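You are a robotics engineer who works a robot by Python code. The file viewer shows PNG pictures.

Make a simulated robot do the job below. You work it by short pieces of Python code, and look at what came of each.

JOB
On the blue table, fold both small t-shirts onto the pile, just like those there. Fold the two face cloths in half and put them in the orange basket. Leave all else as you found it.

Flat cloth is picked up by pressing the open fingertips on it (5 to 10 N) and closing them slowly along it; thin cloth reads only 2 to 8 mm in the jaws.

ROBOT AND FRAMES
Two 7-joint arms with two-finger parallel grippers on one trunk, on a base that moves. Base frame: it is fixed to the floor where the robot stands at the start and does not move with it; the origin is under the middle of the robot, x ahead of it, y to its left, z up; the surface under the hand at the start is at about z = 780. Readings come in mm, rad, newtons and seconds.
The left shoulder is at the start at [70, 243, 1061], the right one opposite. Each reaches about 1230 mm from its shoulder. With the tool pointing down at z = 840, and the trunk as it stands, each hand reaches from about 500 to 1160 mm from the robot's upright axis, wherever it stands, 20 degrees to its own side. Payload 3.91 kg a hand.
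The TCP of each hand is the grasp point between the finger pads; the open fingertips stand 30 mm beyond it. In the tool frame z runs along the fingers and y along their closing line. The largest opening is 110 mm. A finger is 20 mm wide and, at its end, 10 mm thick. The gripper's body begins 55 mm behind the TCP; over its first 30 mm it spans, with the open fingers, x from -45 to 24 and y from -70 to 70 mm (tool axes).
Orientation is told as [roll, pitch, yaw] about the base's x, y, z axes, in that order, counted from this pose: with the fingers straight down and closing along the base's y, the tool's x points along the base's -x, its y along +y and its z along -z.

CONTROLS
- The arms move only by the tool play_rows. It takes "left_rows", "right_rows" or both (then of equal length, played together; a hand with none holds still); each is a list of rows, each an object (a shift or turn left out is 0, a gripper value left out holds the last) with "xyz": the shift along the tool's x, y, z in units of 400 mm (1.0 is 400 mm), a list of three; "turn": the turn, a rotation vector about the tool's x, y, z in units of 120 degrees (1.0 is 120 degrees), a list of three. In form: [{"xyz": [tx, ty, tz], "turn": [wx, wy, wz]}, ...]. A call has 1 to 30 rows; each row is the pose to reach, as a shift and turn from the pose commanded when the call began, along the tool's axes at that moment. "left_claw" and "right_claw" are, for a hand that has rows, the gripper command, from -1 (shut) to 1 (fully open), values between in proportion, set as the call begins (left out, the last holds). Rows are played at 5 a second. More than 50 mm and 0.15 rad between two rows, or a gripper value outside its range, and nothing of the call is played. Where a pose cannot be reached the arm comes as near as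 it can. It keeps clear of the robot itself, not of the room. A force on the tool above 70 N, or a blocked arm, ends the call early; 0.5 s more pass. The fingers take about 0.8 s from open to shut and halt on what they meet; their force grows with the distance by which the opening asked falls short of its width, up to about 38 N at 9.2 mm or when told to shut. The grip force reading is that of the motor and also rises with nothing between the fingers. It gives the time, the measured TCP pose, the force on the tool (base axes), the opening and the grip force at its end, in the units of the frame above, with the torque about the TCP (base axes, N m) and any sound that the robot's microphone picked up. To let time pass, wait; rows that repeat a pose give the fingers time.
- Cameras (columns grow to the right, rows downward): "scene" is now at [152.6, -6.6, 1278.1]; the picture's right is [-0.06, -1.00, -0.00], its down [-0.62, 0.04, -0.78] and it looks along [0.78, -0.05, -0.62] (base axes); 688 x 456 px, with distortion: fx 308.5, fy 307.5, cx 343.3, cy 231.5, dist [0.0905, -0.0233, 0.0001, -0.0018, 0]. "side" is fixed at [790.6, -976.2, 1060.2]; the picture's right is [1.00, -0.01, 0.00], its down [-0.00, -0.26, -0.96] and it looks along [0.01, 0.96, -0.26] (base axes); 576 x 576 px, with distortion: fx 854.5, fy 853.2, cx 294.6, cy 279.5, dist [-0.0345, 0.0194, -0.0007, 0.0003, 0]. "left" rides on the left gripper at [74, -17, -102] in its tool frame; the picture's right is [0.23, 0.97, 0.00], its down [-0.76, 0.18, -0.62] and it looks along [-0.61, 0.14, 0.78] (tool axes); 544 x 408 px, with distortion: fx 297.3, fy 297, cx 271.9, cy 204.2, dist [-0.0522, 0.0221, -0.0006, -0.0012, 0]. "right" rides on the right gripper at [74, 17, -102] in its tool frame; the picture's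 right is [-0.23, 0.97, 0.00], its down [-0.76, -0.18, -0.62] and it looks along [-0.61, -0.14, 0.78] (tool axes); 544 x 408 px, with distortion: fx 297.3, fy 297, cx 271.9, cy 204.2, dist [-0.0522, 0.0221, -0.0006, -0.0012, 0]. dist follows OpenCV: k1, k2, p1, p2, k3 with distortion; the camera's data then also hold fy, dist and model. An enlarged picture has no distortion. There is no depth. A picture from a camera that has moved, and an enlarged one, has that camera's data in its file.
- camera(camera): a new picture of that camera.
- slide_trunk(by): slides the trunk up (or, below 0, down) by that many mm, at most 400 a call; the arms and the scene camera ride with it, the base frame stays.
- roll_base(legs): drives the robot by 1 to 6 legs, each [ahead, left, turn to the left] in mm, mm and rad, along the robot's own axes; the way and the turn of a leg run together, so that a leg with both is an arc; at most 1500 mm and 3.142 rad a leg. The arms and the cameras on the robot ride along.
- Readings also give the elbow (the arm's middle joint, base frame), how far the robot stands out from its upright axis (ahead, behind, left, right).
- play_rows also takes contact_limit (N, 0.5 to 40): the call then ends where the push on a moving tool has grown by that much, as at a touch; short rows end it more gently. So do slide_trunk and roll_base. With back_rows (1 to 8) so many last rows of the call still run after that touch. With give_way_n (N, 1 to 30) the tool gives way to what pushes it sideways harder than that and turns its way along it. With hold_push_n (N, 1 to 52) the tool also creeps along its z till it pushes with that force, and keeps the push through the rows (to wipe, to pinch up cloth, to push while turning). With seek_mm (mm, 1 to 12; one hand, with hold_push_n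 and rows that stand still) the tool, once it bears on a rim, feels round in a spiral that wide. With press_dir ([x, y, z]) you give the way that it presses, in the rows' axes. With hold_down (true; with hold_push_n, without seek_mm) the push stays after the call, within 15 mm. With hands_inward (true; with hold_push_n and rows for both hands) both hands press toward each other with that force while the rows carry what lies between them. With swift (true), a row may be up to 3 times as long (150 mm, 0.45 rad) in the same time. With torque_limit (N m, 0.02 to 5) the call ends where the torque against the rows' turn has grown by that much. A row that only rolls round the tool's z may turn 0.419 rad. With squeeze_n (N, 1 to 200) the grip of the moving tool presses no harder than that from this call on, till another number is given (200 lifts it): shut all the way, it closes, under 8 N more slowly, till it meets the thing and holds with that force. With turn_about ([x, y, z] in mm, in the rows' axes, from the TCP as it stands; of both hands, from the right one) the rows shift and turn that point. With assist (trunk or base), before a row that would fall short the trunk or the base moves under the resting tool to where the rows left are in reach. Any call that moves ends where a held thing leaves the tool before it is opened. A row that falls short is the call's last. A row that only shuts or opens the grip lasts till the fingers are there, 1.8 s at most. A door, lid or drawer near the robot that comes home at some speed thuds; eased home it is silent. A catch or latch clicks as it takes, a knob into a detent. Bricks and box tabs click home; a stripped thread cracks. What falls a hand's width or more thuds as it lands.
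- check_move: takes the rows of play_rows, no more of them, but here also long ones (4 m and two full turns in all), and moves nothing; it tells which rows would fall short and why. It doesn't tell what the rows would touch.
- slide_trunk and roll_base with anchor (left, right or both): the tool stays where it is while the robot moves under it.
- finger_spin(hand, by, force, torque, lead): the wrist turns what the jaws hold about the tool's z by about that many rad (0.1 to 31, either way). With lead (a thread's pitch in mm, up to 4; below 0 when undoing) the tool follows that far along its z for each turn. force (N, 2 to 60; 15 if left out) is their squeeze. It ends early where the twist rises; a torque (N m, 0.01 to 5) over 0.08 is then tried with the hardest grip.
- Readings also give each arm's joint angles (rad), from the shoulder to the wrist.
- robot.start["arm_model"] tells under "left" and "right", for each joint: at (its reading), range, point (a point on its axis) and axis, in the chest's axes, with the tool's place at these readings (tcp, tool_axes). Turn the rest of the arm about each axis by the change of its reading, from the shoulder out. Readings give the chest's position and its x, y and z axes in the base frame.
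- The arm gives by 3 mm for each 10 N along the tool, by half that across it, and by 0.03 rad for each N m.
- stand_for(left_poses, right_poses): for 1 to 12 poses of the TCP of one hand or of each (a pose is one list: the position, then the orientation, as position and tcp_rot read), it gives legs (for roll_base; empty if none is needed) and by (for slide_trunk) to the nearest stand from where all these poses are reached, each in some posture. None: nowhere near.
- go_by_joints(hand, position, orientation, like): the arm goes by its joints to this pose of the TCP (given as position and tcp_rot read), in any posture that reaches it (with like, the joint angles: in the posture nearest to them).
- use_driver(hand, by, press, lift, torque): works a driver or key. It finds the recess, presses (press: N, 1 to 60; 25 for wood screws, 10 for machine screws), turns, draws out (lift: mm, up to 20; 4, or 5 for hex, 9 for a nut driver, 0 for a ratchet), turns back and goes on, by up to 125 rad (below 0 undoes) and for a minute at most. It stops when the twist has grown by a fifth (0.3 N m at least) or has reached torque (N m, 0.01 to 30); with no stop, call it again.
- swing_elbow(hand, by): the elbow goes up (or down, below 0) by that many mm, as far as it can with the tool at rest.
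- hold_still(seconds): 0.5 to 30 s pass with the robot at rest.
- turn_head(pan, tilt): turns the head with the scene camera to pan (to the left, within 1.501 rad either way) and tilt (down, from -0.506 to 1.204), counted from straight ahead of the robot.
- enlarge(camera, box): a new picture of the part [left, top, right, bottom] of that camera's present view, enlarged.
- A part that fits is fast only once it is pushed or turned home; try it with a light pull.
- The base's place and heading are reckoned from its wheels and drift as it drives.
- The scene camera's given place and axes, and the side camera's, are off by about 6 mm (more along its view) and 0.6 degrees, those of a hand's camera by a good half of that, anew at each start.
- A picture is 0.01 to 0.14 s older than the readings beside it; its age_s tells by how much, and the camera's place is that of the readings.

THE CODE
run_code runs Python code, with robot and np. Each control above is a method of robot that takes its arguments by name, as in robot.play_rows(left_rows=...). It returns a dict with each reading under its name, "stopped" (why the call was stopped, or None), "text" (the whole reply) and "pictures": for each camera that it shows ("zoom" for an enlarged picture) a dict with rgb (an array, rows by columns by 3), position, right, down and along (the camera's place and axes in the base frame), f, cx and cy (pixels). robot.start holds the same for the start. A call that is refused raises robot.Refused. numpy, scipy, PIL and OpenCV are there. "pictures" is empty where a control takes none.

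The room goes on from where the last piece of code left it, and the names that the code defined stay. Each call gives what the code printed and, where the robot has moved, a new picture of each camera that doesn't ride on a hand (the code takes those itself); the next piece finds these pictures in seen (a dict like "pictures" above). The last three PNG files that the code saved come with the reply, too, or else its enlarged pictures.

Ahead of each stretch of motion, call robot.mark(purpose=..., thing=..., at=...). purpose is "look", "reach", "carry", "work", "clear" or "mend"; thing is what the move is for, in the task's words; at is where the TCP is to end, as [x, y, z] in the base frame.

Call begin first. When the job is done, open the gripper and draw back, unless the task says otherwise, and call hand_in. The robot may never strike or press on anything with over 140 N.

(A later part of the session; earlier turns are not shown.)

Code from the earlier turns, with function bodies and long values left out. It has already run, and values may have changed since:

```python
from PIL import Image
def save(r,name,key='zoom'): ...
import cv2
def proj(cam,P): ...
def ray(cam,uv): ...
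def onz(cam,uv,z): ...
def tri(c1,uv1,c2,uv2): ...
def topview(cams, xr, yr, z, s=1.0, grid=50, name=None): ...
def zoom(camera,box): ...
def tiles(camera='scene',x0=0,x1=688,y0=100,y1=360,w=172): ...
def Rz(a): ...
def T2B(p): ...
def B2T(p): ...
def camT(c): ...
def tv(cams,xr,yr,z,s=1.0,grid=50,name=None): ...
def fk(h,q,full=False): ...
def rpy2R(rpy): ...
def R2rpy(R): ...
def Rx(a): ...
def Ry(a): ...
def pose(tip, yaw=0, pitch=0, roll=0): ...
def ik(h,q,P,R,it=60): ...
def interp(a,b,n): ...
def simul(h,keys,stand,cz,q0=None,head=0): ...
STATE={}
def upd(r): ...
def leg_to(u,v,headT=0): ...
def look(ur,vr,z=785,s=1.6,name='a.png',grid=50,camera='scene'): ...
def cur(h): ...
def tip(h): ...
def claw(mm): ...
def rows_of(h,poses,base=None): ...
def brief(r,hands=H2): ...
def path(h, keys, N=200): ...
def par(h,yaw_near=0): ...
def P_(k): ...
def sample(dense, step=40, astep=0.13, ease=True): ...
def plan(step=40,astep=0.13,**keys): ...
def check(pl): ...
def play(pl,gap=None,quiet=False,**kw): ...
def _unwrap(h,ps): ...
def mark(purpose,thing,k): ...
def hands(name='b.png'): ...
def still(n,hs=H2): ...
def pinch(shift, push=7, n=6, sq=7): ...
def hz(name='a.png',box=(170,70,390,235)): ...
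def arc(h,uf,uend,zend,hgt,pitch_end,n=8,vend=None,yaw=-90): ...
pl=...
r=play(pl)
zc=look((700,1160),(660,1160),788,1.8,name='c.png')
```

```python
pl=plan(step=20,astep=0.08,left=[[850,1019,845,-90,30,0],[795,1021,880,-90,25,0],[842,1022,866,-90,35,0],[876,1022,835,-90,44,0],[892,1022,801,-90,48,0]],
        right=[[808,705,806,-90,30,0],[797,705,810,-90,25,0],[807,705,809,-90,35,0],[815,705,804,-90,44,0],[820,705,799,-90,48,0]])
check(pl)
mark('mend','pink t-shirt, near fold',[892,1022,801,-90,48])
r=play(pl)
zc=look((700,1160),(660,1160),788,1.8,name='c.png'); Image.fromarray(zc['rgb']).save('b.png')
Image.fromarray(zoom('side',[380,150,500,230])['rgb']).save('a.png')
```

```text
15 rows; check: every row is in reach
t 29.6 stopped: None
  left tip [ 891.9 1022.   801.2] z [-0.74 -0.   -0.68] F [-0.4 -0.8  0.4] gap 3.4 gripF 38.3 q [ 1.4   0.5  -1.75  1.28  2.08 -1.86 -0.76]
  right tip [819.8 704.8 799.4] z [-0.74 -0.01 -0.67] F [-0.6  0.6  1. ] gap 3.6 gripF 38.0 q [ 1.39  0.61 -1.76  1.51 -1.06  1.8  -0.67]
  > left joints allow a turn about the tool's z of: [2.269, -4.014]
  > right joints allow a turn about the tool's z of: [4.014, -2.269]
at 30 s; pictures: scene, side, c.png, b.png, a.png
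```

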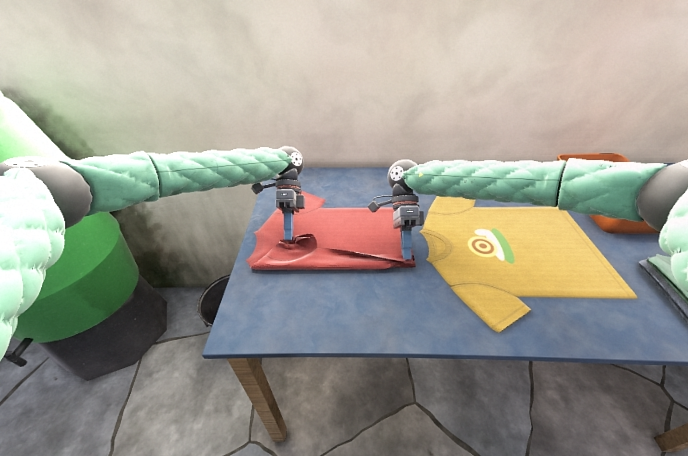

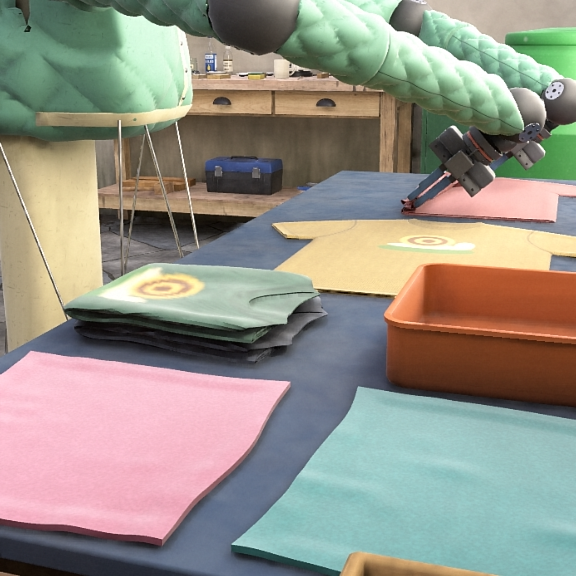

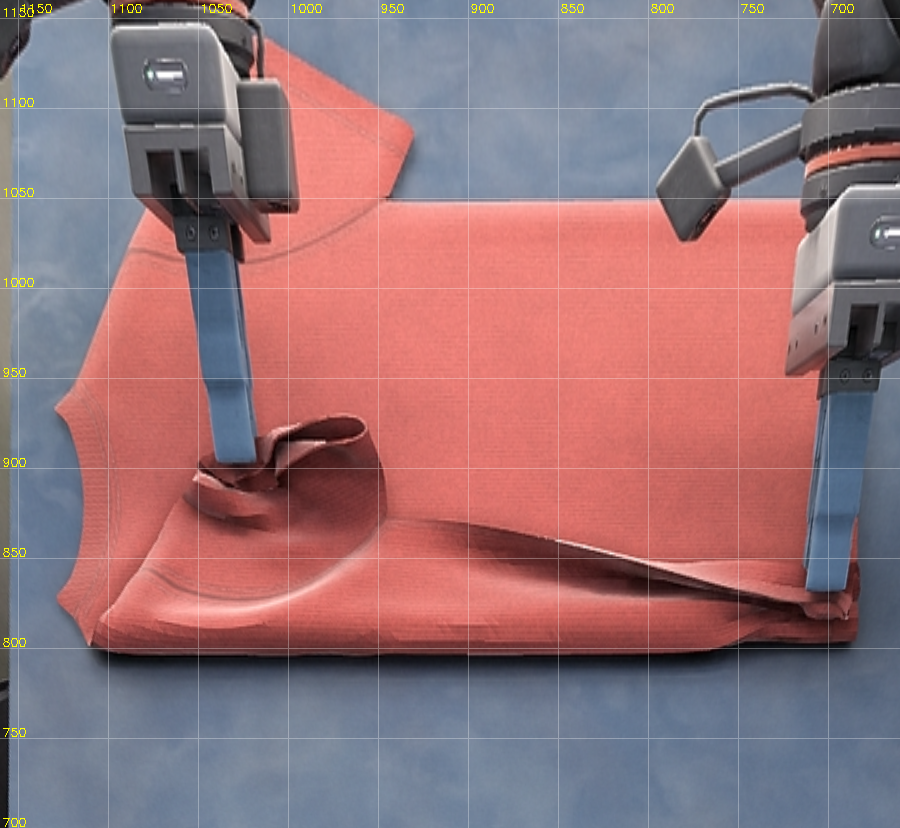

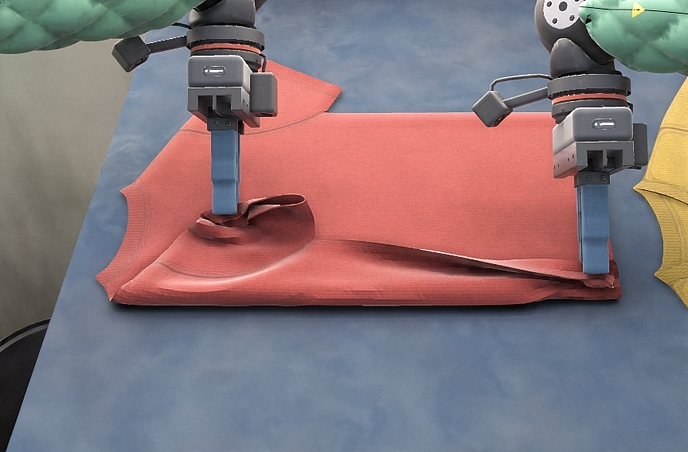

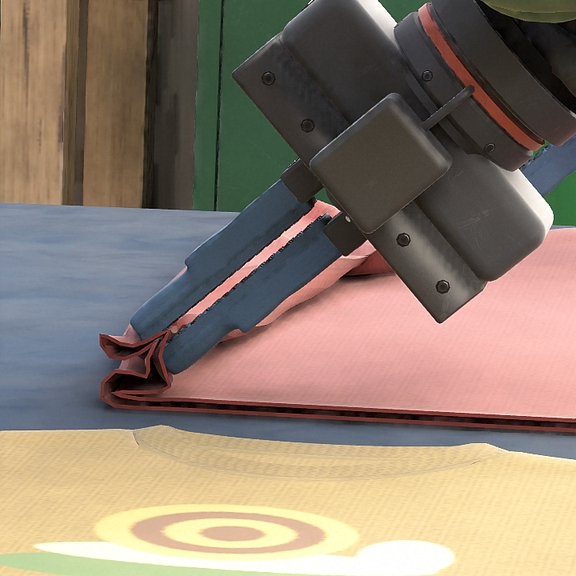

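```python
def seq(**keys):
    return {h:[P_(k) for k in K] for h,K in keys.items()}
tl,tr=tip('left'),tip('right')
def rel(t,L,yaw=-90): return [[t[0]+a,t[1]+b,t[2]+c,yaw,p,0] for a,b,c,p in L]
L=[(0,0,4,48),(2,0,9,48),(6,0,11,48),(16,0,13,48),(32,0,18,45),(52,0,28,39),(75,0,42,32),(95,0,52,25)]
pl=seq(left=rel(tl,L),right=rel(tr,L))
mark('clear','pink t-shirt',[tl[0]+95,tl[1],tl[2]+52,-90,25])
r=play(pl,gap=30)
zc=look((700,1160),(660,1160),788,1.8,name='c.png'); Image.fromarray(zc['rgb']).save('b.png')
Image.fromarray(zoom('side',[380,150,500,230])['rgb']).save('a.png')
```

```text
t 32.6 stopped: None
  left tip [ 986.5 1022.3  852.2] z [-0.43 -0.   -0.9 ] F [ 0.1 -0.1 -0.1] gap 30.4 gripF 0.0 q [ 1.54  0.49 -1.8   1.27  1.92 -1.65 -0.82]
  right tip [914.  705.2 850.9] z [-0.42 -0.   -0.91] F [-0.3  0.2  0.3] gap 29.6 gripF 0.1 q [ 1.49  0.62 -1.72  1.52 -1.3   1.64 -0.68]
  > left joints allow a turn about the tool's z of: [2.094, -4.014]
  > right joints allow a turn about the tool's z of: [4.014, -2.269]
at 33 s; pictures: scene, side, c.png, b.png, a.png
```

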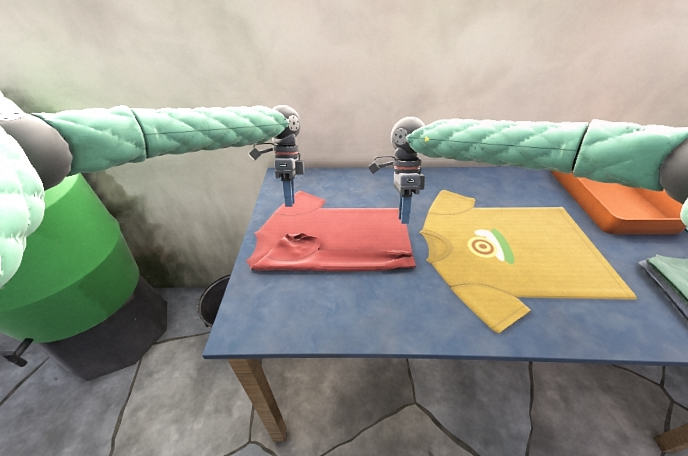

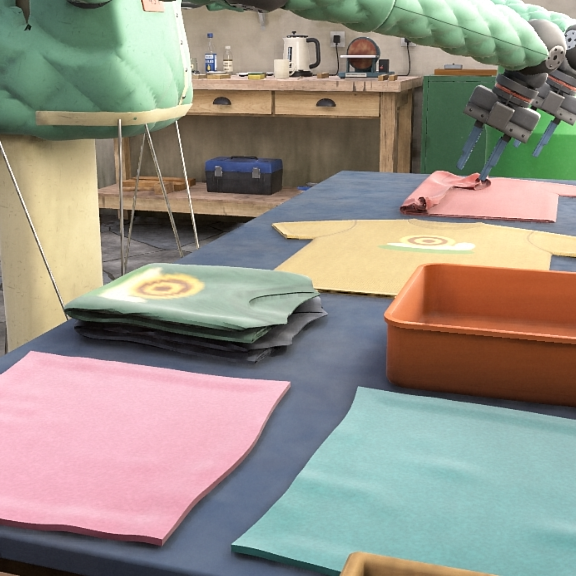

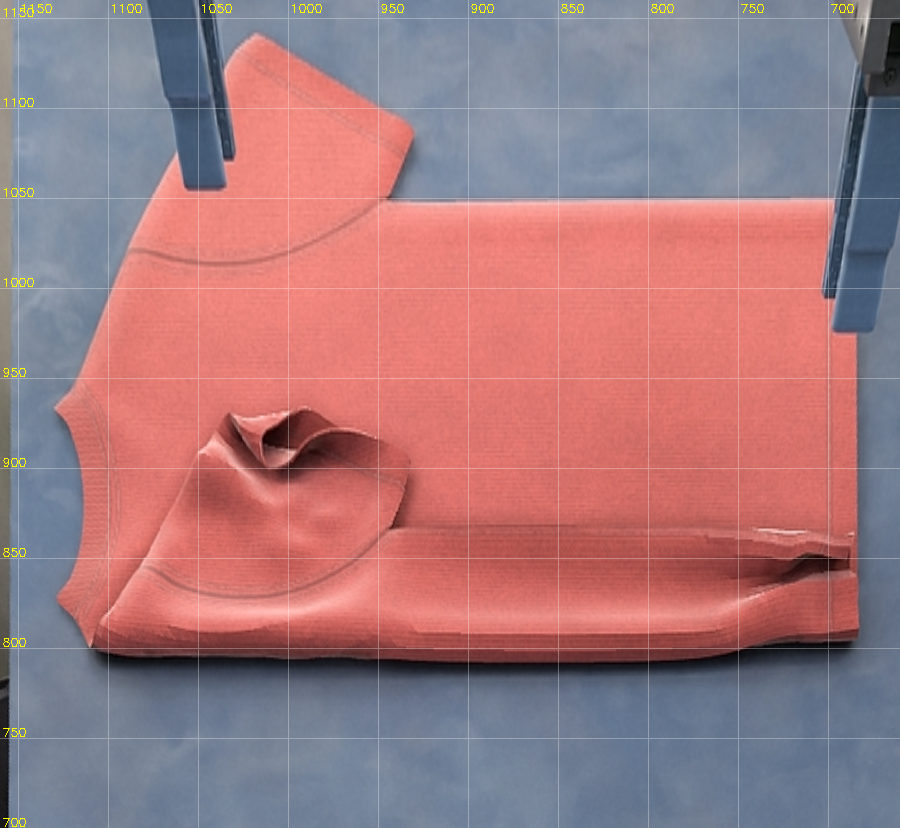

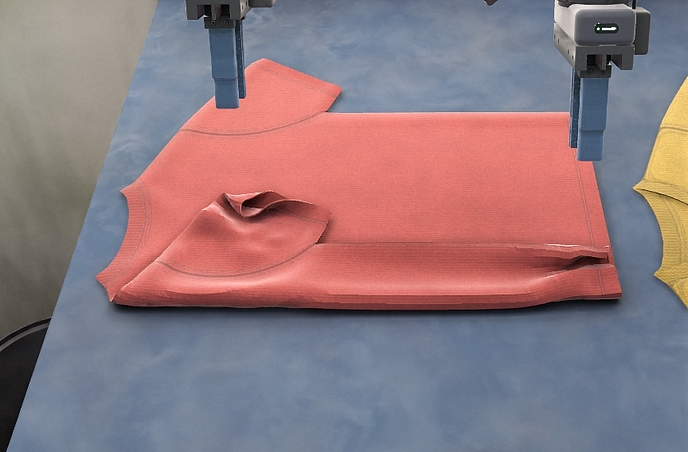

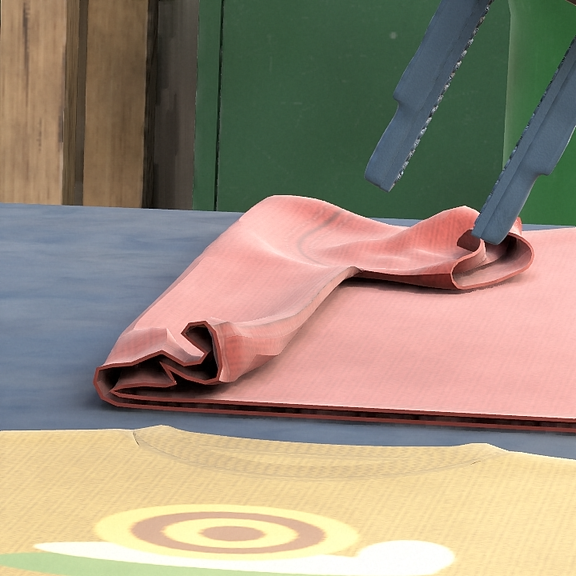

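```python
hands('a.png')
def zpt(camera,p,half=60,asp=1.0):
    c=robot.camera(camera=camera)['pictures'][camera]; uv,d=proj(c,T2B(p)); w=half*c['f']/d; H,W=c['rgb'].shape[:2]
    w=max(w,W/12); hh=w*H/W
    x0=np.clip(uv[0]-w,0,W-2*w); y0=np.clip(uv[1]-hh,0,H-2*hh)
    return zoom(camera,[x0,y0,x0+2*w,y0+2*hh])
def strip(ims,name):
    hh=min(i.shape[0] for i in ims)
    Image.fromarray(np.hstack([cv2.resize(i,(int(i.shape[1]*hh/i.shape[0]),hh)) for i in ims])).save(name)
strip([zpt('left',[910,1010,795],80)['rgb'],zpt('right',[840,720,795],80)['rgb']],'b.png')
strip([zpt('scene',[910,1010,795],80)['rgb'],zpt('scene',[840,720,795],80)['rgb']],'c.png')
```

```text
at 33 s; pictures: a.png, b.png, c.png
```

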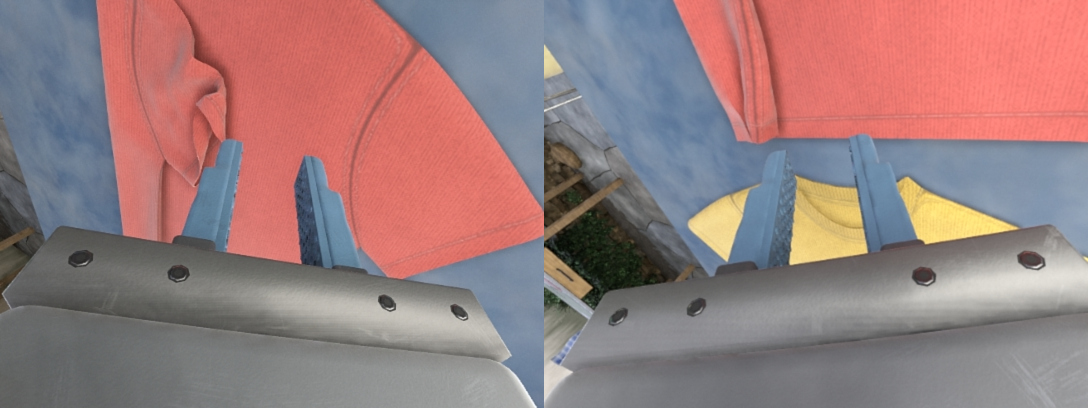

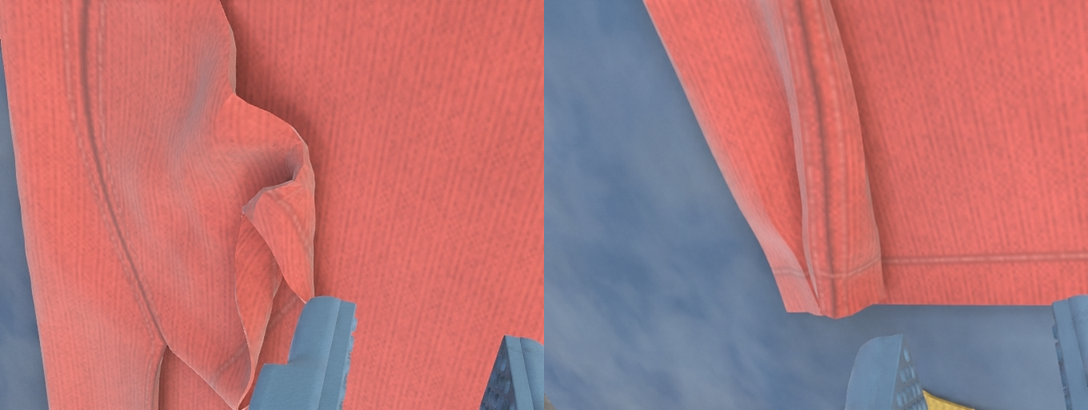

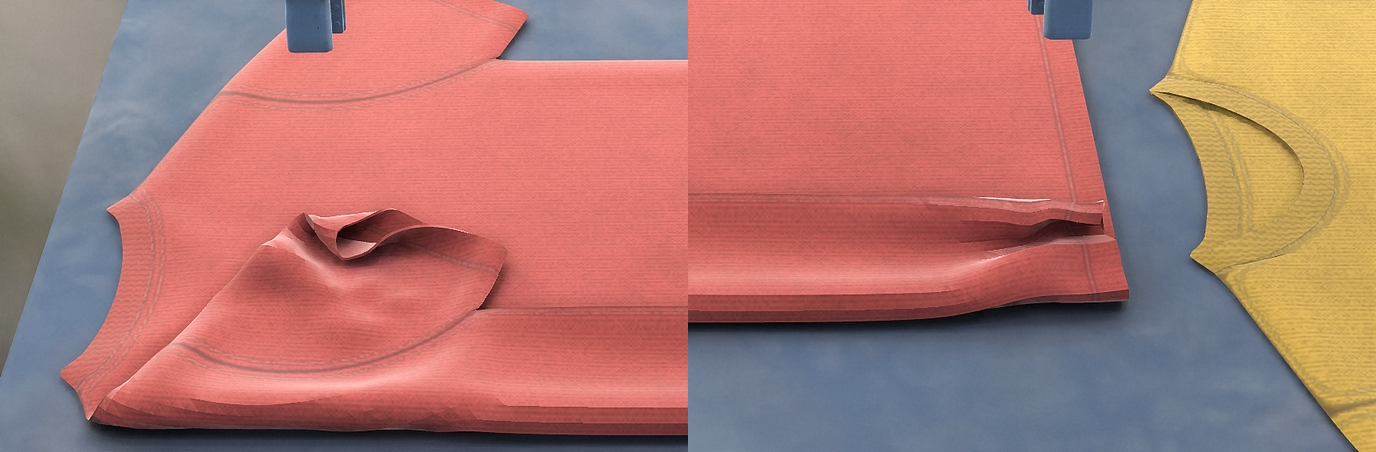

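```python
pl=plan(step=35,astep=0.11,left=[[915,1019,850,-90,8,0],[879,1018,828,-90,0,0],[877,1018,794,-90,0,0]],right=[[850,705,850,-90,8,0],[823,705,828,-90,0,0],[821,705,794,-90,0,0]])
mark('mend','pink t-shirt, smooth the curled sleeve tip and hem corner',[877,1018,785,-90])
r=play(pl,gap=4,quiet=True)
r=upd(robot.play_rows(**still(5),hold_push_n=3)); brief(r)
hz('a.png',(140,40,420,250))
Image.fromarray(zoom('side',[380,150,500,230])['rgb']).save('b.png')
```

```text
t 37.3 stopped: None
  left tip [ 877.8 1017.8  790. ] z [-0.  0. -1.] F [-0.2 -0.1  0.6] gap 3.6 gripF 0.1 q [ 1.56  0.7  -1.9   1.83  1.46 -1.24 -0.42]
  right tip [821.2 705.1 789.7] z [-0. -0. -1.] F [-0.3  0.1  1. ] gap 3.9 gripF 0.2 q [ 1.47  0.79 -1.81  1.96 -1.77  1.31 -0.36]
  > left joints allow a turn about the tool's z of: [2.443, -3.491]
  > right joints allow a turn about the tool's z of: [3.316, -2.618]
at 37 s; pictures: scene, side, a.png, b.png
```

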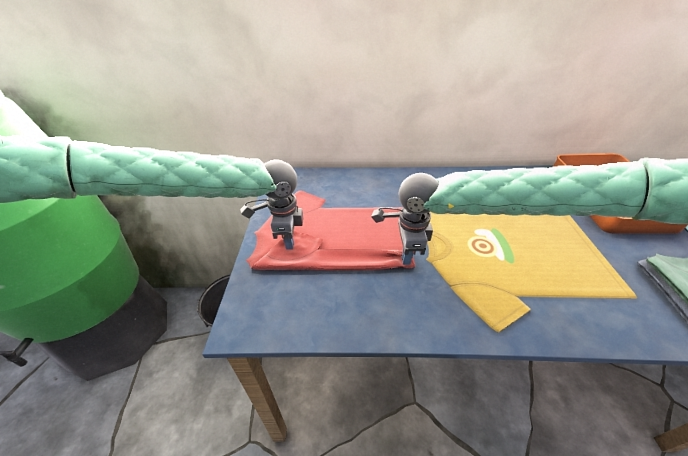

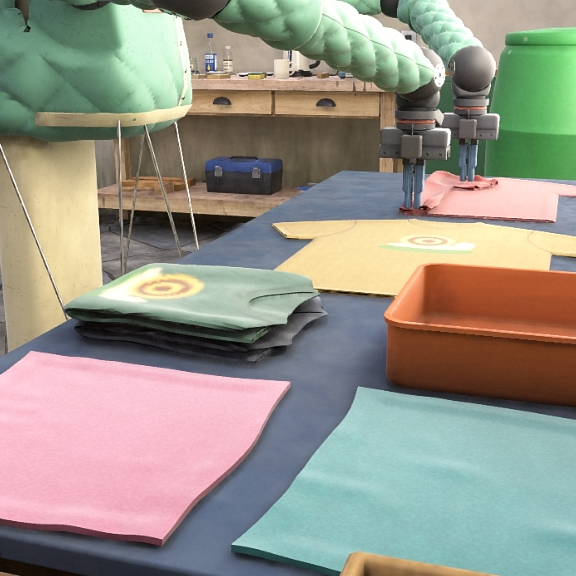

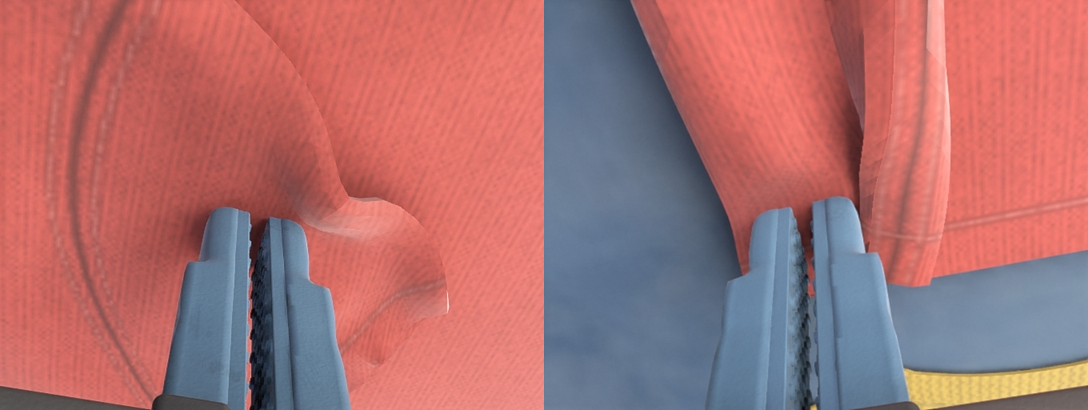

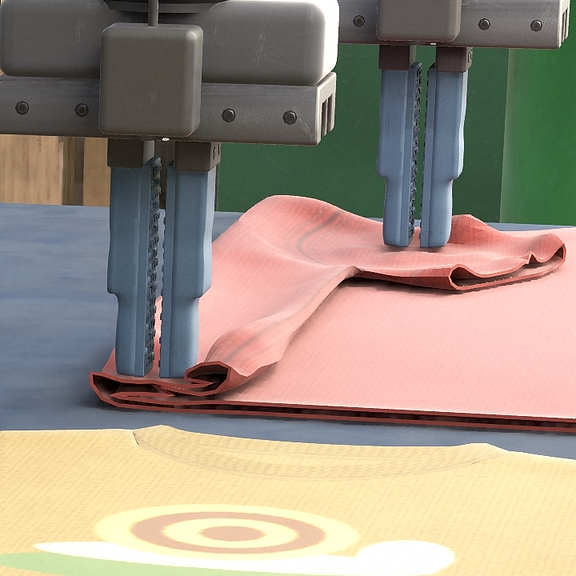

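```python
def spread(dirs,gaps,dz=0):
    g={h:STATE[h+'_finger_gap'] for h in dirs}
    for i,gn in enumerate(gaps):
        a={}
        for h,d in dirs.items():
            p,R=cur(h); s=np.r_[np.array(d)*(gn-g[h])/2,dz if i==0 else 0]; g[h]=gn
            a[h+'_rows']=rows_of(h,[(p+s,R)]); a[h+'_claw']=claw(gn)
        r=upd(robot.play_rows(**a))
        print(gn,[ (tip(h).round(1),B2T(r[h+'_wrist_force']).round(1),r[h+'_finger_gap']) for h in dirs],r['t'])
spread({'left':[1,0],'right':[1,0]},[14,25,36],dz=-1.2)
hz('a.png',(140,40,420,250))
Image.fromarray(zoom('side',[380,150,500,230])['rgb']).save('b.png')
```

```text
14 [(array([ 882.9, 1017.7,  788.4]), array([-0.4,  0.2,  0.1]), 13.5), (array([827.1, 705.1, 788.3]), array([-0.7, -0. ,  1.2]), 13.8)] 38.9
25 [(array([ 888.6, 1017.3,  788.6]), array([-0.3,  0.5,  0.1]), 24.7), (array([832.5, 704.9, 788.1]), array([-0.5,  0. ,  1. ]), 25.0)] 39.6
36 [(array([ 893.9, 1017.8,  789. ]), array([-0. ,  0.4,  0.3]), 35.6), (array([838.1, 705.3, 788.4]), array([-0.2, -0.1,  0.5]), 35.9)] 40.6
at 41 s; pictures: scene, side, a.png, b.png
```

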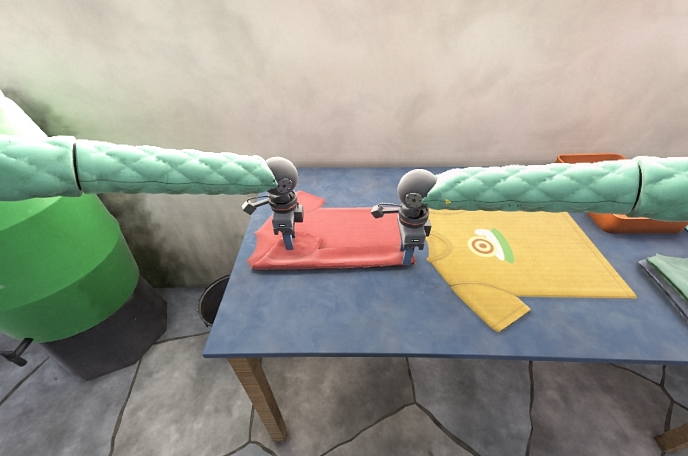

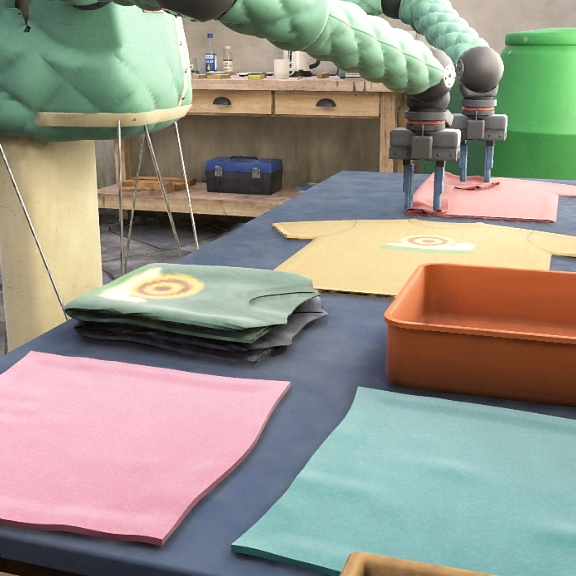

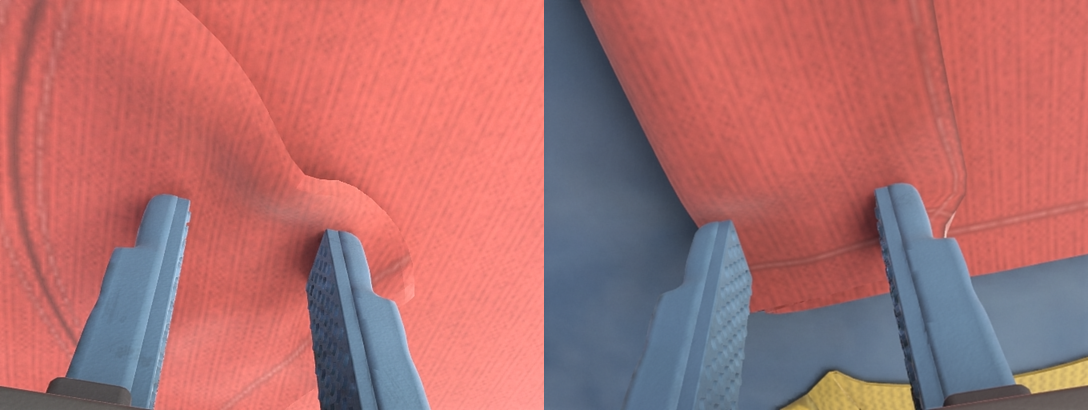

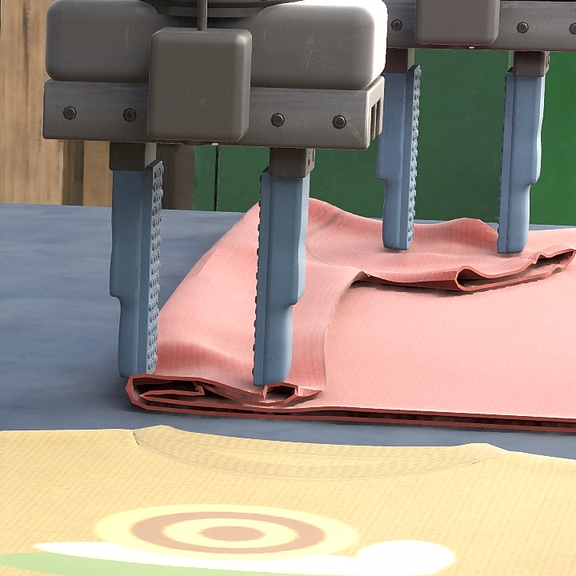

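```python
zc=look((700,1160),(660,1160),788,1.8,name='c.png'); Image.fromarray(zc['rgb']).save('b.png')
a,b=hands('a.png')
o1=tv(a,(760,1000),(900,1140),790,2.2,grid=20); o2=tv(b,(740,980),(620,860),790,2.2,grid=20)
Image.fromarray(np.hstack([o1,o2])).save('a.png')
```

```text
at 41 s; pictures: c.png, b.png, a.png
```

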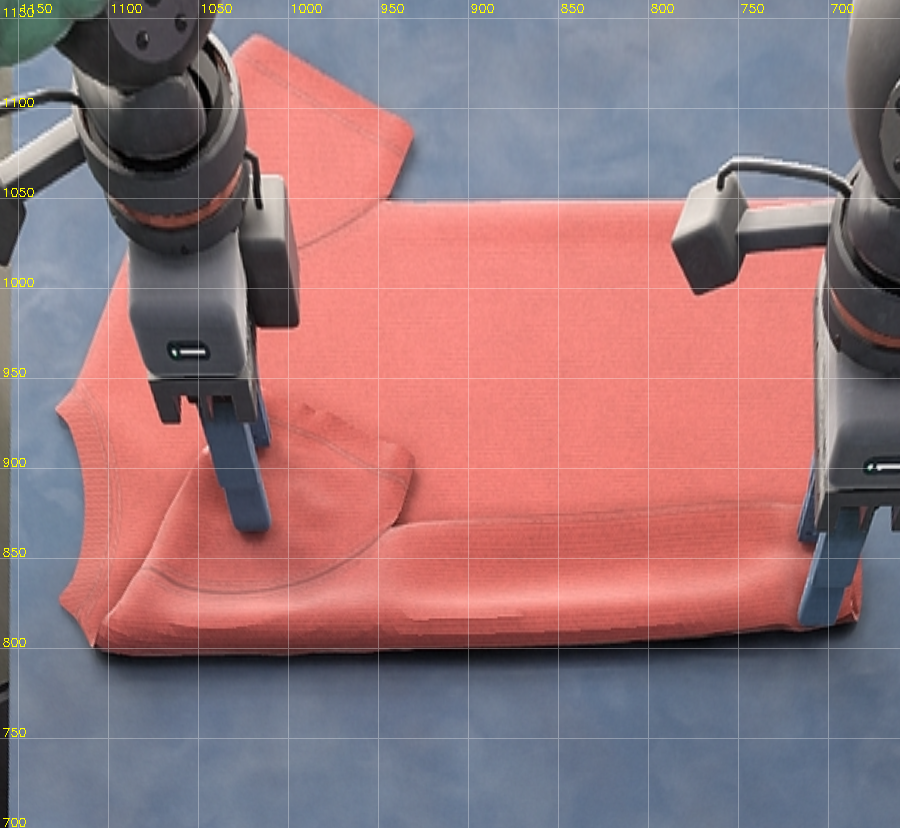

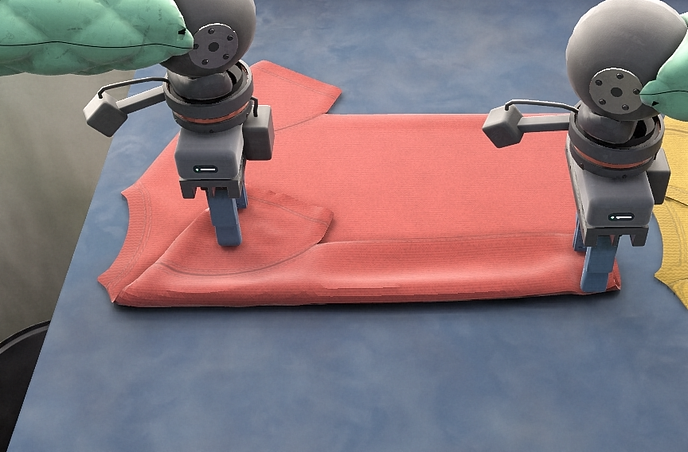

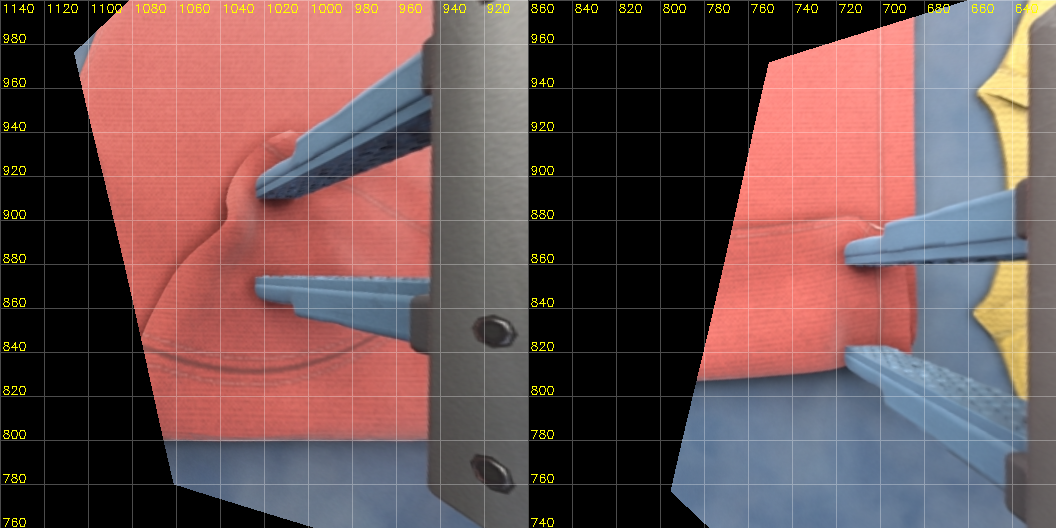

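```python
tr=tip('right')
pl=seq(right=[[tr[0]-d,tr[1],tr[2]-0.8,-90,0,0] for d in (4,10,16,22,26)])
mark('mend','pink t-shirt, near fold at the hem',[tr[0]-26,tr[1],tr[2],-90])
r=play(pl)
Image.fromarray(zoom('side',[380,150,500,230])['rgb']).save('b.png')
zc=look((700,1160),(660,1160),788,1.8,name='c.png')
```

```text
t 41.8 stopped: None
  right tip [812.4 704.6 787.3] z [ 0.  0. -1.] F [0.3 0.3 0.8] gap 35.9 gripF 0.1 q [ 1.46  0.8  -1.8   1.99 -1.78  1.31 -0.35]
  > right joints allow a turn about the tool's z of: [3.316, -2.618]
at 42 s; pictures: scene, side, b.png, c.png
```

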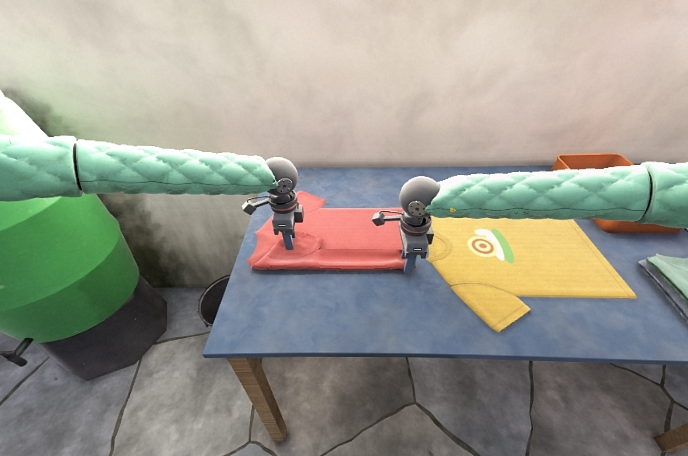

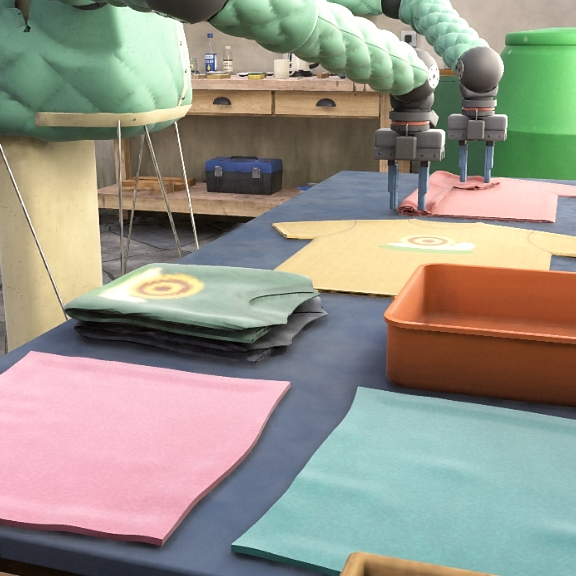

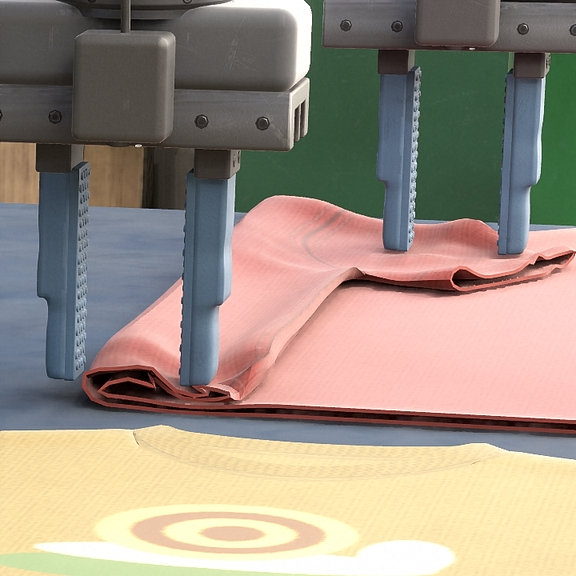

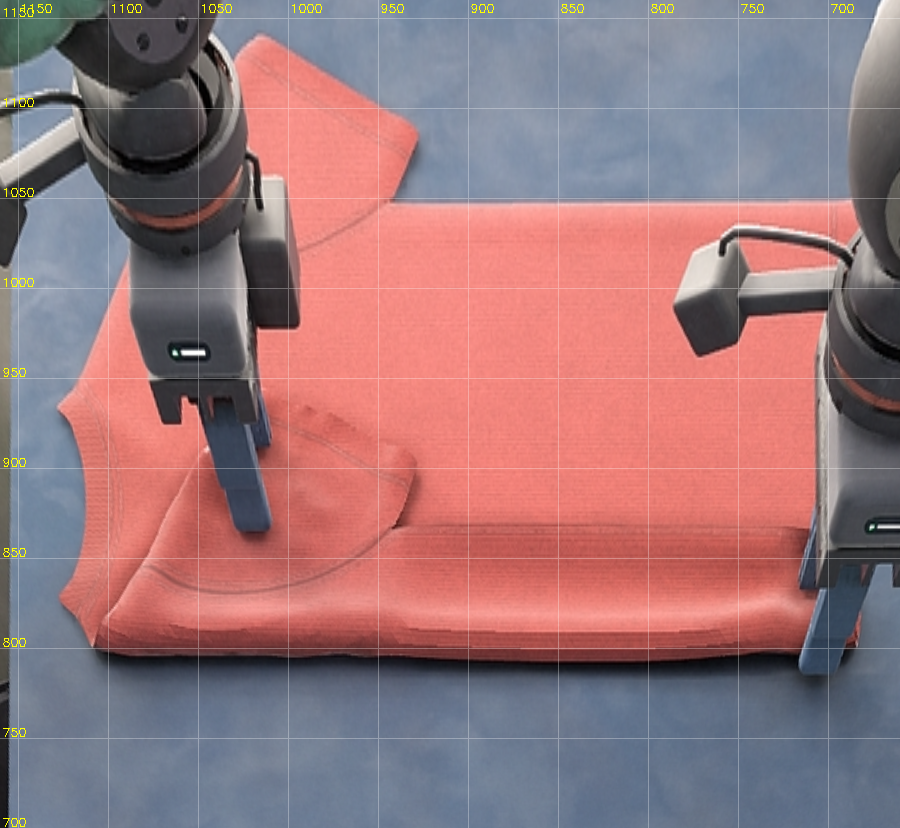

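```python
tl,tr=tip('left'),tip('right')
pl=plan(step=35,left=[[tl[0]+1,tl[1],815,-90,0,0],[1000,1018,845,-90,0,0],[1105,1018,835,-90,0,0],[1122,1018,815,-90,0,0]],
        right=[[tr[0]+1,tr[1],815,-90,0,0],[920,705,845,-90,0,0],[1022,707,835,-90,0,0],[1038,707,815,-90,0,0]])
mark('reach','pink t-shirt, far sleeve and hem corner',[1122,1018,783,-90])
pl1={h:p[:2] for h,p in pl.items()}
print([p[0].round() for p in pl['left']])
r=play(pl)
a,b=hands('b.png')
o1=tv(a,(1000,1200),(900,1100),784,2.6,grid=20); o2=tv(b,(940,1140),(620,820),784,2.6,grid=20)
Image.fromarray(np.hstack([o1,o2])).save('a.png')
zc=look((700,1160),(660,1160),788,1.8,name='c.png')
```

```text
[array([ 894., 1018.,  835.]), array([ 914., 1018.,  857.]), array([ 946., 1018.,  867.]), array([ 980., 1018.,  873.]), array([1014., 1018.,  875.]), array([1048., 1018.,  873.]), array([1082., 1018.,  869.]), array([1114., 1018.,  859.]), array([1122., 1018.,  845.])]
t 44.8 stopped: None
  left tip [1122.4 1018.2  813.3] z [-0. -0. -1.] F [-0.3  0.3  0.1] gap 35.6 gripF 0.0 q [ 1.52  0.41 -1.81  1.1   1.64 -1.31 -0.88]
  right tip [1037.7  706.4  814.6] z [ 0.  0. -1.] F [-0.3  0.1  0.4] gap 35.9 gripF 0.0 q [ 1.48  0.57 -1.74  1.41 -1.62  1.34 -0.71]
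  > left joints allow a turn about the tool's z of: [2.094, -3.84]
  > right joints allow a turn about the tool's z of: [3.665, -2.269]
at 45 s; pictures: scene, side, b.png, a.png, c.png
```

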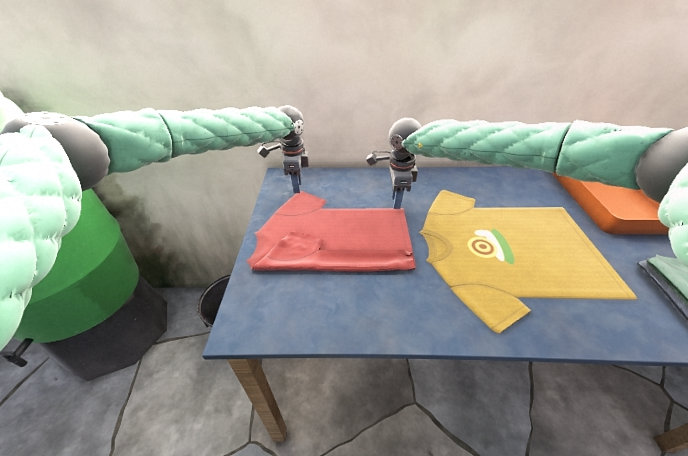

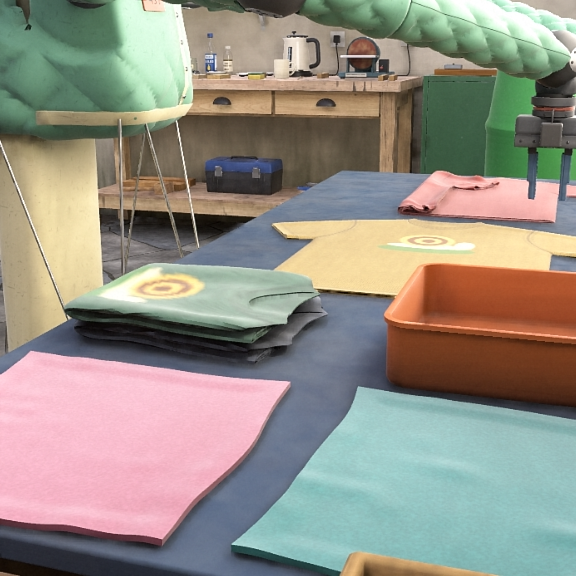

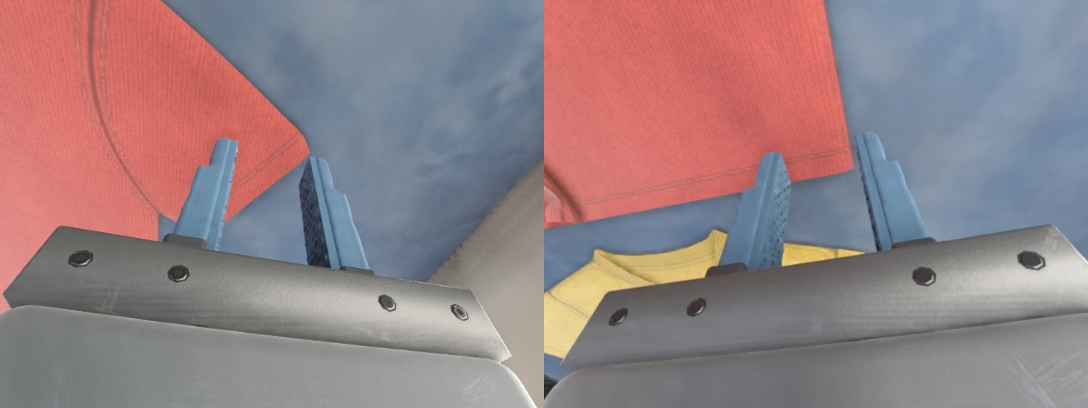

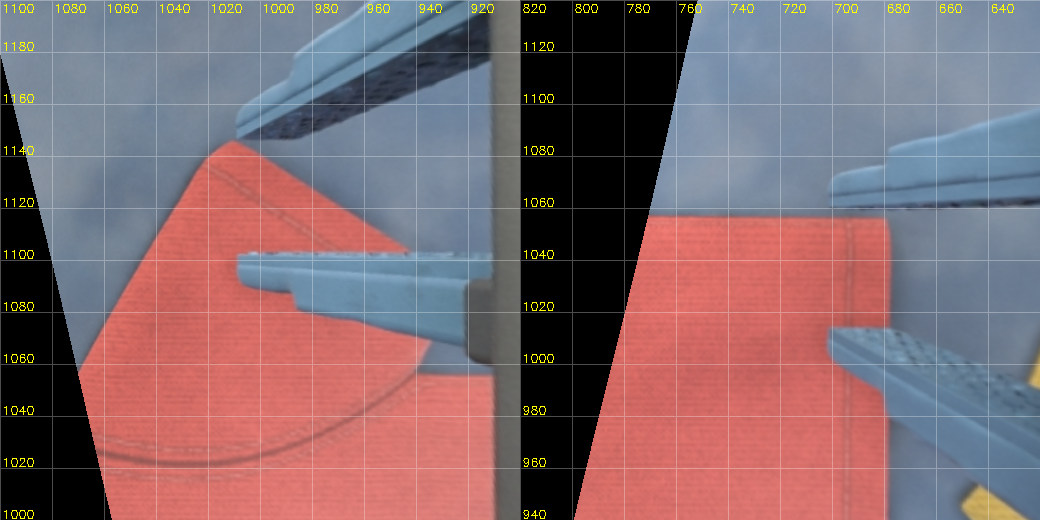

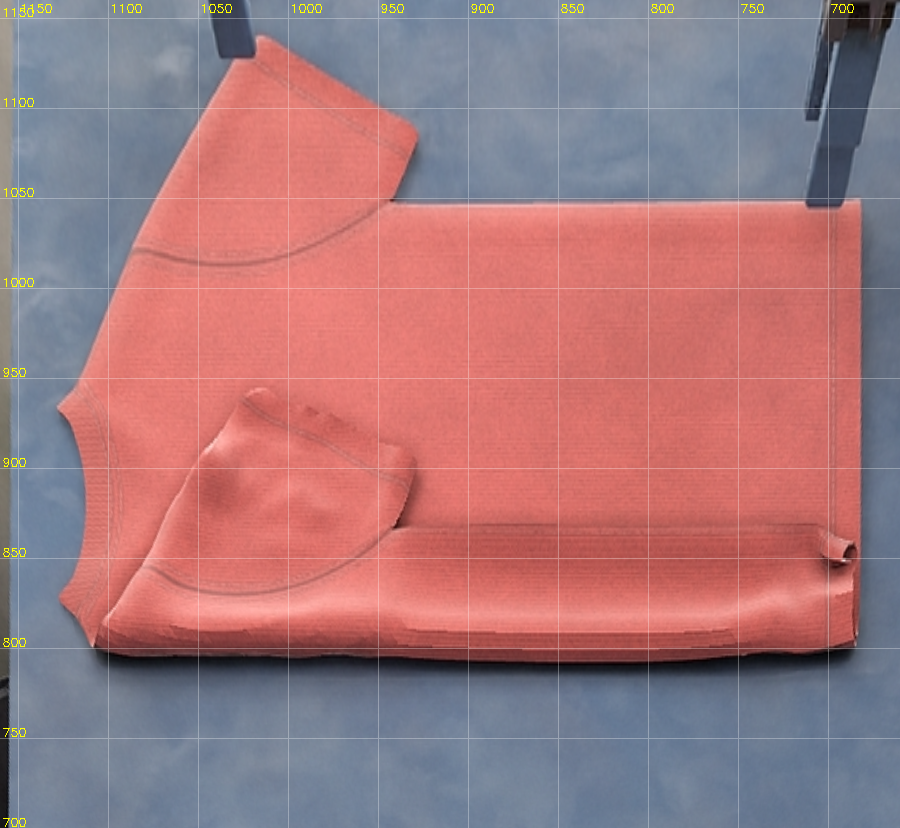

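```python
def pinch(shift,push=7,n=10):
    a={}
    for h,s in shift.items():
        p,R=cur(h); a[h+'_rows']=rows_of(h,[(p+np.r_[s,0]*np.clip((i)/(n-2),0,1),R) for i in range(n)]); a[h+'_claw']=-1
    r=upd(robot.play_rows(**a,hold_push_n=push,squeeze_n=7))
    print('mid',[r[h+'_finger_gap'] for h in shift])
    r=upd(robot.play_rows(**still(2,list(shift)),**{h+'_claw':-1 for h in shift},hold_push_n=push,squeeze_n=30)); brief(r,list(shift)); return r
pl=plan(step=14,left=[[1124,1010,800,-90,0,0],[1124,1010,788,-90,0,0]],right=[[1037.5,699,800,-90,0,0],[1037.5,699,788,-90,0,0]])
r=play(pl,gap=26,quiet=True)
r=upd(robot.play_rows(**still(4),hold_push_n=7)); brief(r)
hz('a.png')
mark('work','pink t-shirt, pinch the far side',[1113,1010,782,-90])
r=pinch({'left':[-11,0],'right':[-11,0]})
hz('b.png')
```

```text
t 48.1 stopped: None
  left tip [1124.1 1010.6  782.4] z [ 0. -0. -1.] F [-1.   0.1  5.5] gap 24.7 gripF 0.7 q [ 1.48  0.39 -1.8   1.06  1.62 -1.29 -0.9 ]
  right tip [1037.5  699.3  782.4] z [-0.  0. -1.] F [-0.1 -0.   6.7] gap 25.0 gripF 0.1 q [ 1.45  0.57 -1.74  1.39 -1.63  1.31 -0.74]
  > left joints allow a turn about the tool's z of: [1.92, -3.84]
  > right joints allow a turn about the tool's z of: [3.665, -2.094]
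mid [0.0, 0.0]
t 55.8 stopped: None
  left tip [1114.1 1010.9  782.3] z [ 0. -0. -1.] F [1.4 0.6 7.1] gap 0.0 gripF 22.2 q [ 1.48  0.41 -1.79  1.11  1.6  -1.29 -0.87]
  right tip [1027.6  699.8  782.5] z [-0.  0. -1.] F [1.9 0.3 7.9] gap 0.0 gripF 1.4 q [ 1.45  0.58 -1.74  1.42 -1.64  1.31 -0.72]
  > left joints allow a turn about the tool's z of: [2.094, -3.84]
  > right joints allow a turn about the tool's z of: [3.665, -2.269]
at 56 s; pictures: scene, side, a.png, b.png
```

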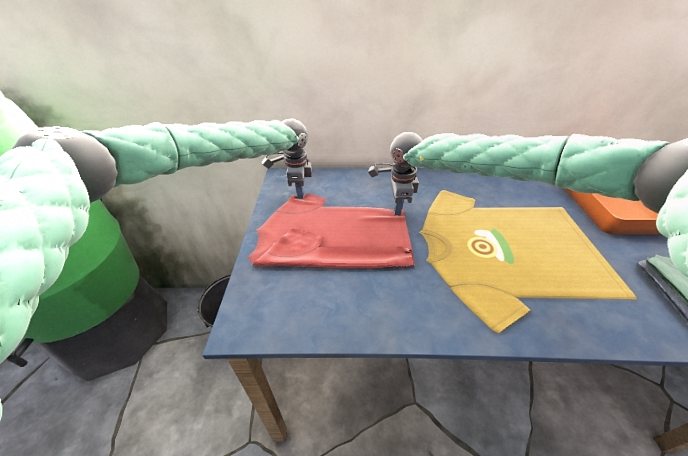

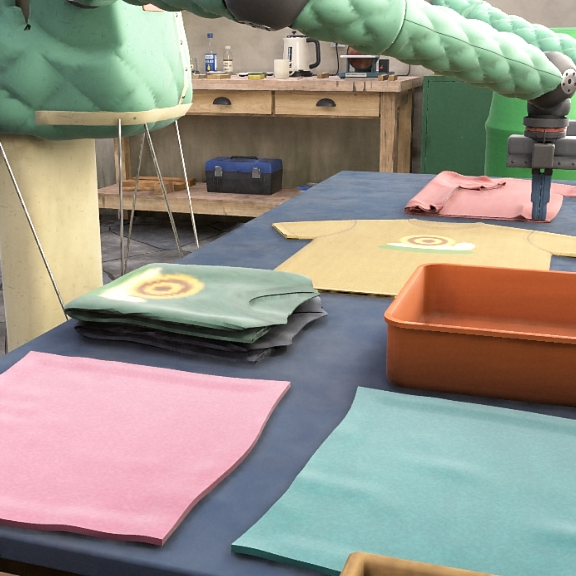

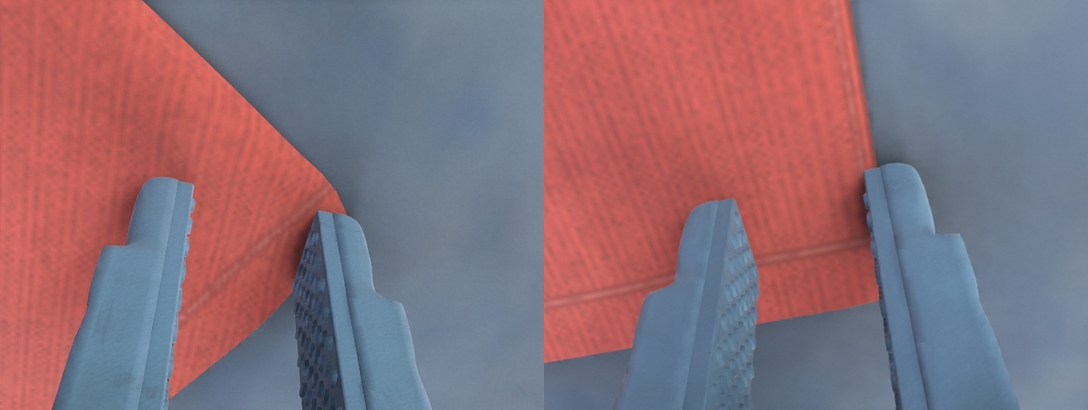

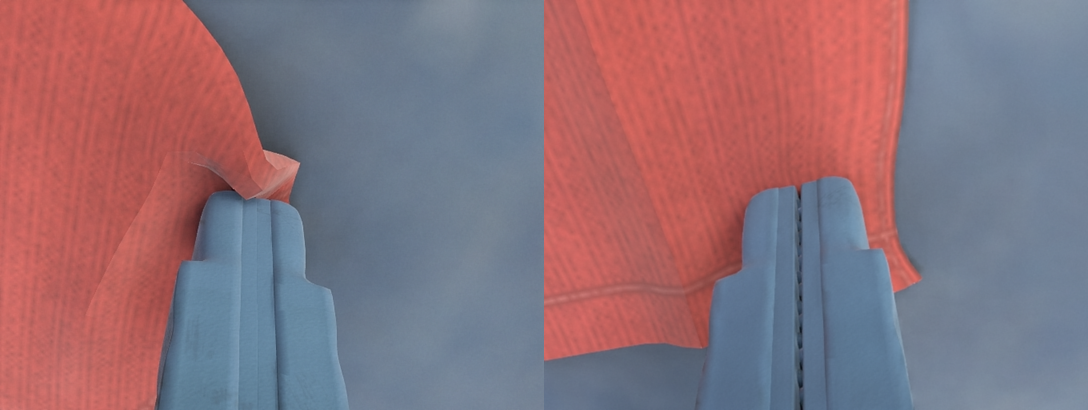

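```python
zc=look((700,1160),(660,1160),788,1.8,name='c.png')
a,b=hands('b.png')
o1=tv(a,(1000,1200),(900,1100),784,2.6,grid=20); o2=tv(b,(940,1140),(620,820),784,2.6,grid=20)
Image.fromarray(np.hstack([o1,o2])).save('a.png')
Image.fromarray(zoom('side',[470,160,576,266])['rgb']).save('b.png')
```

```text
at 56 s; pictures: c.png, a.png, b.png
```

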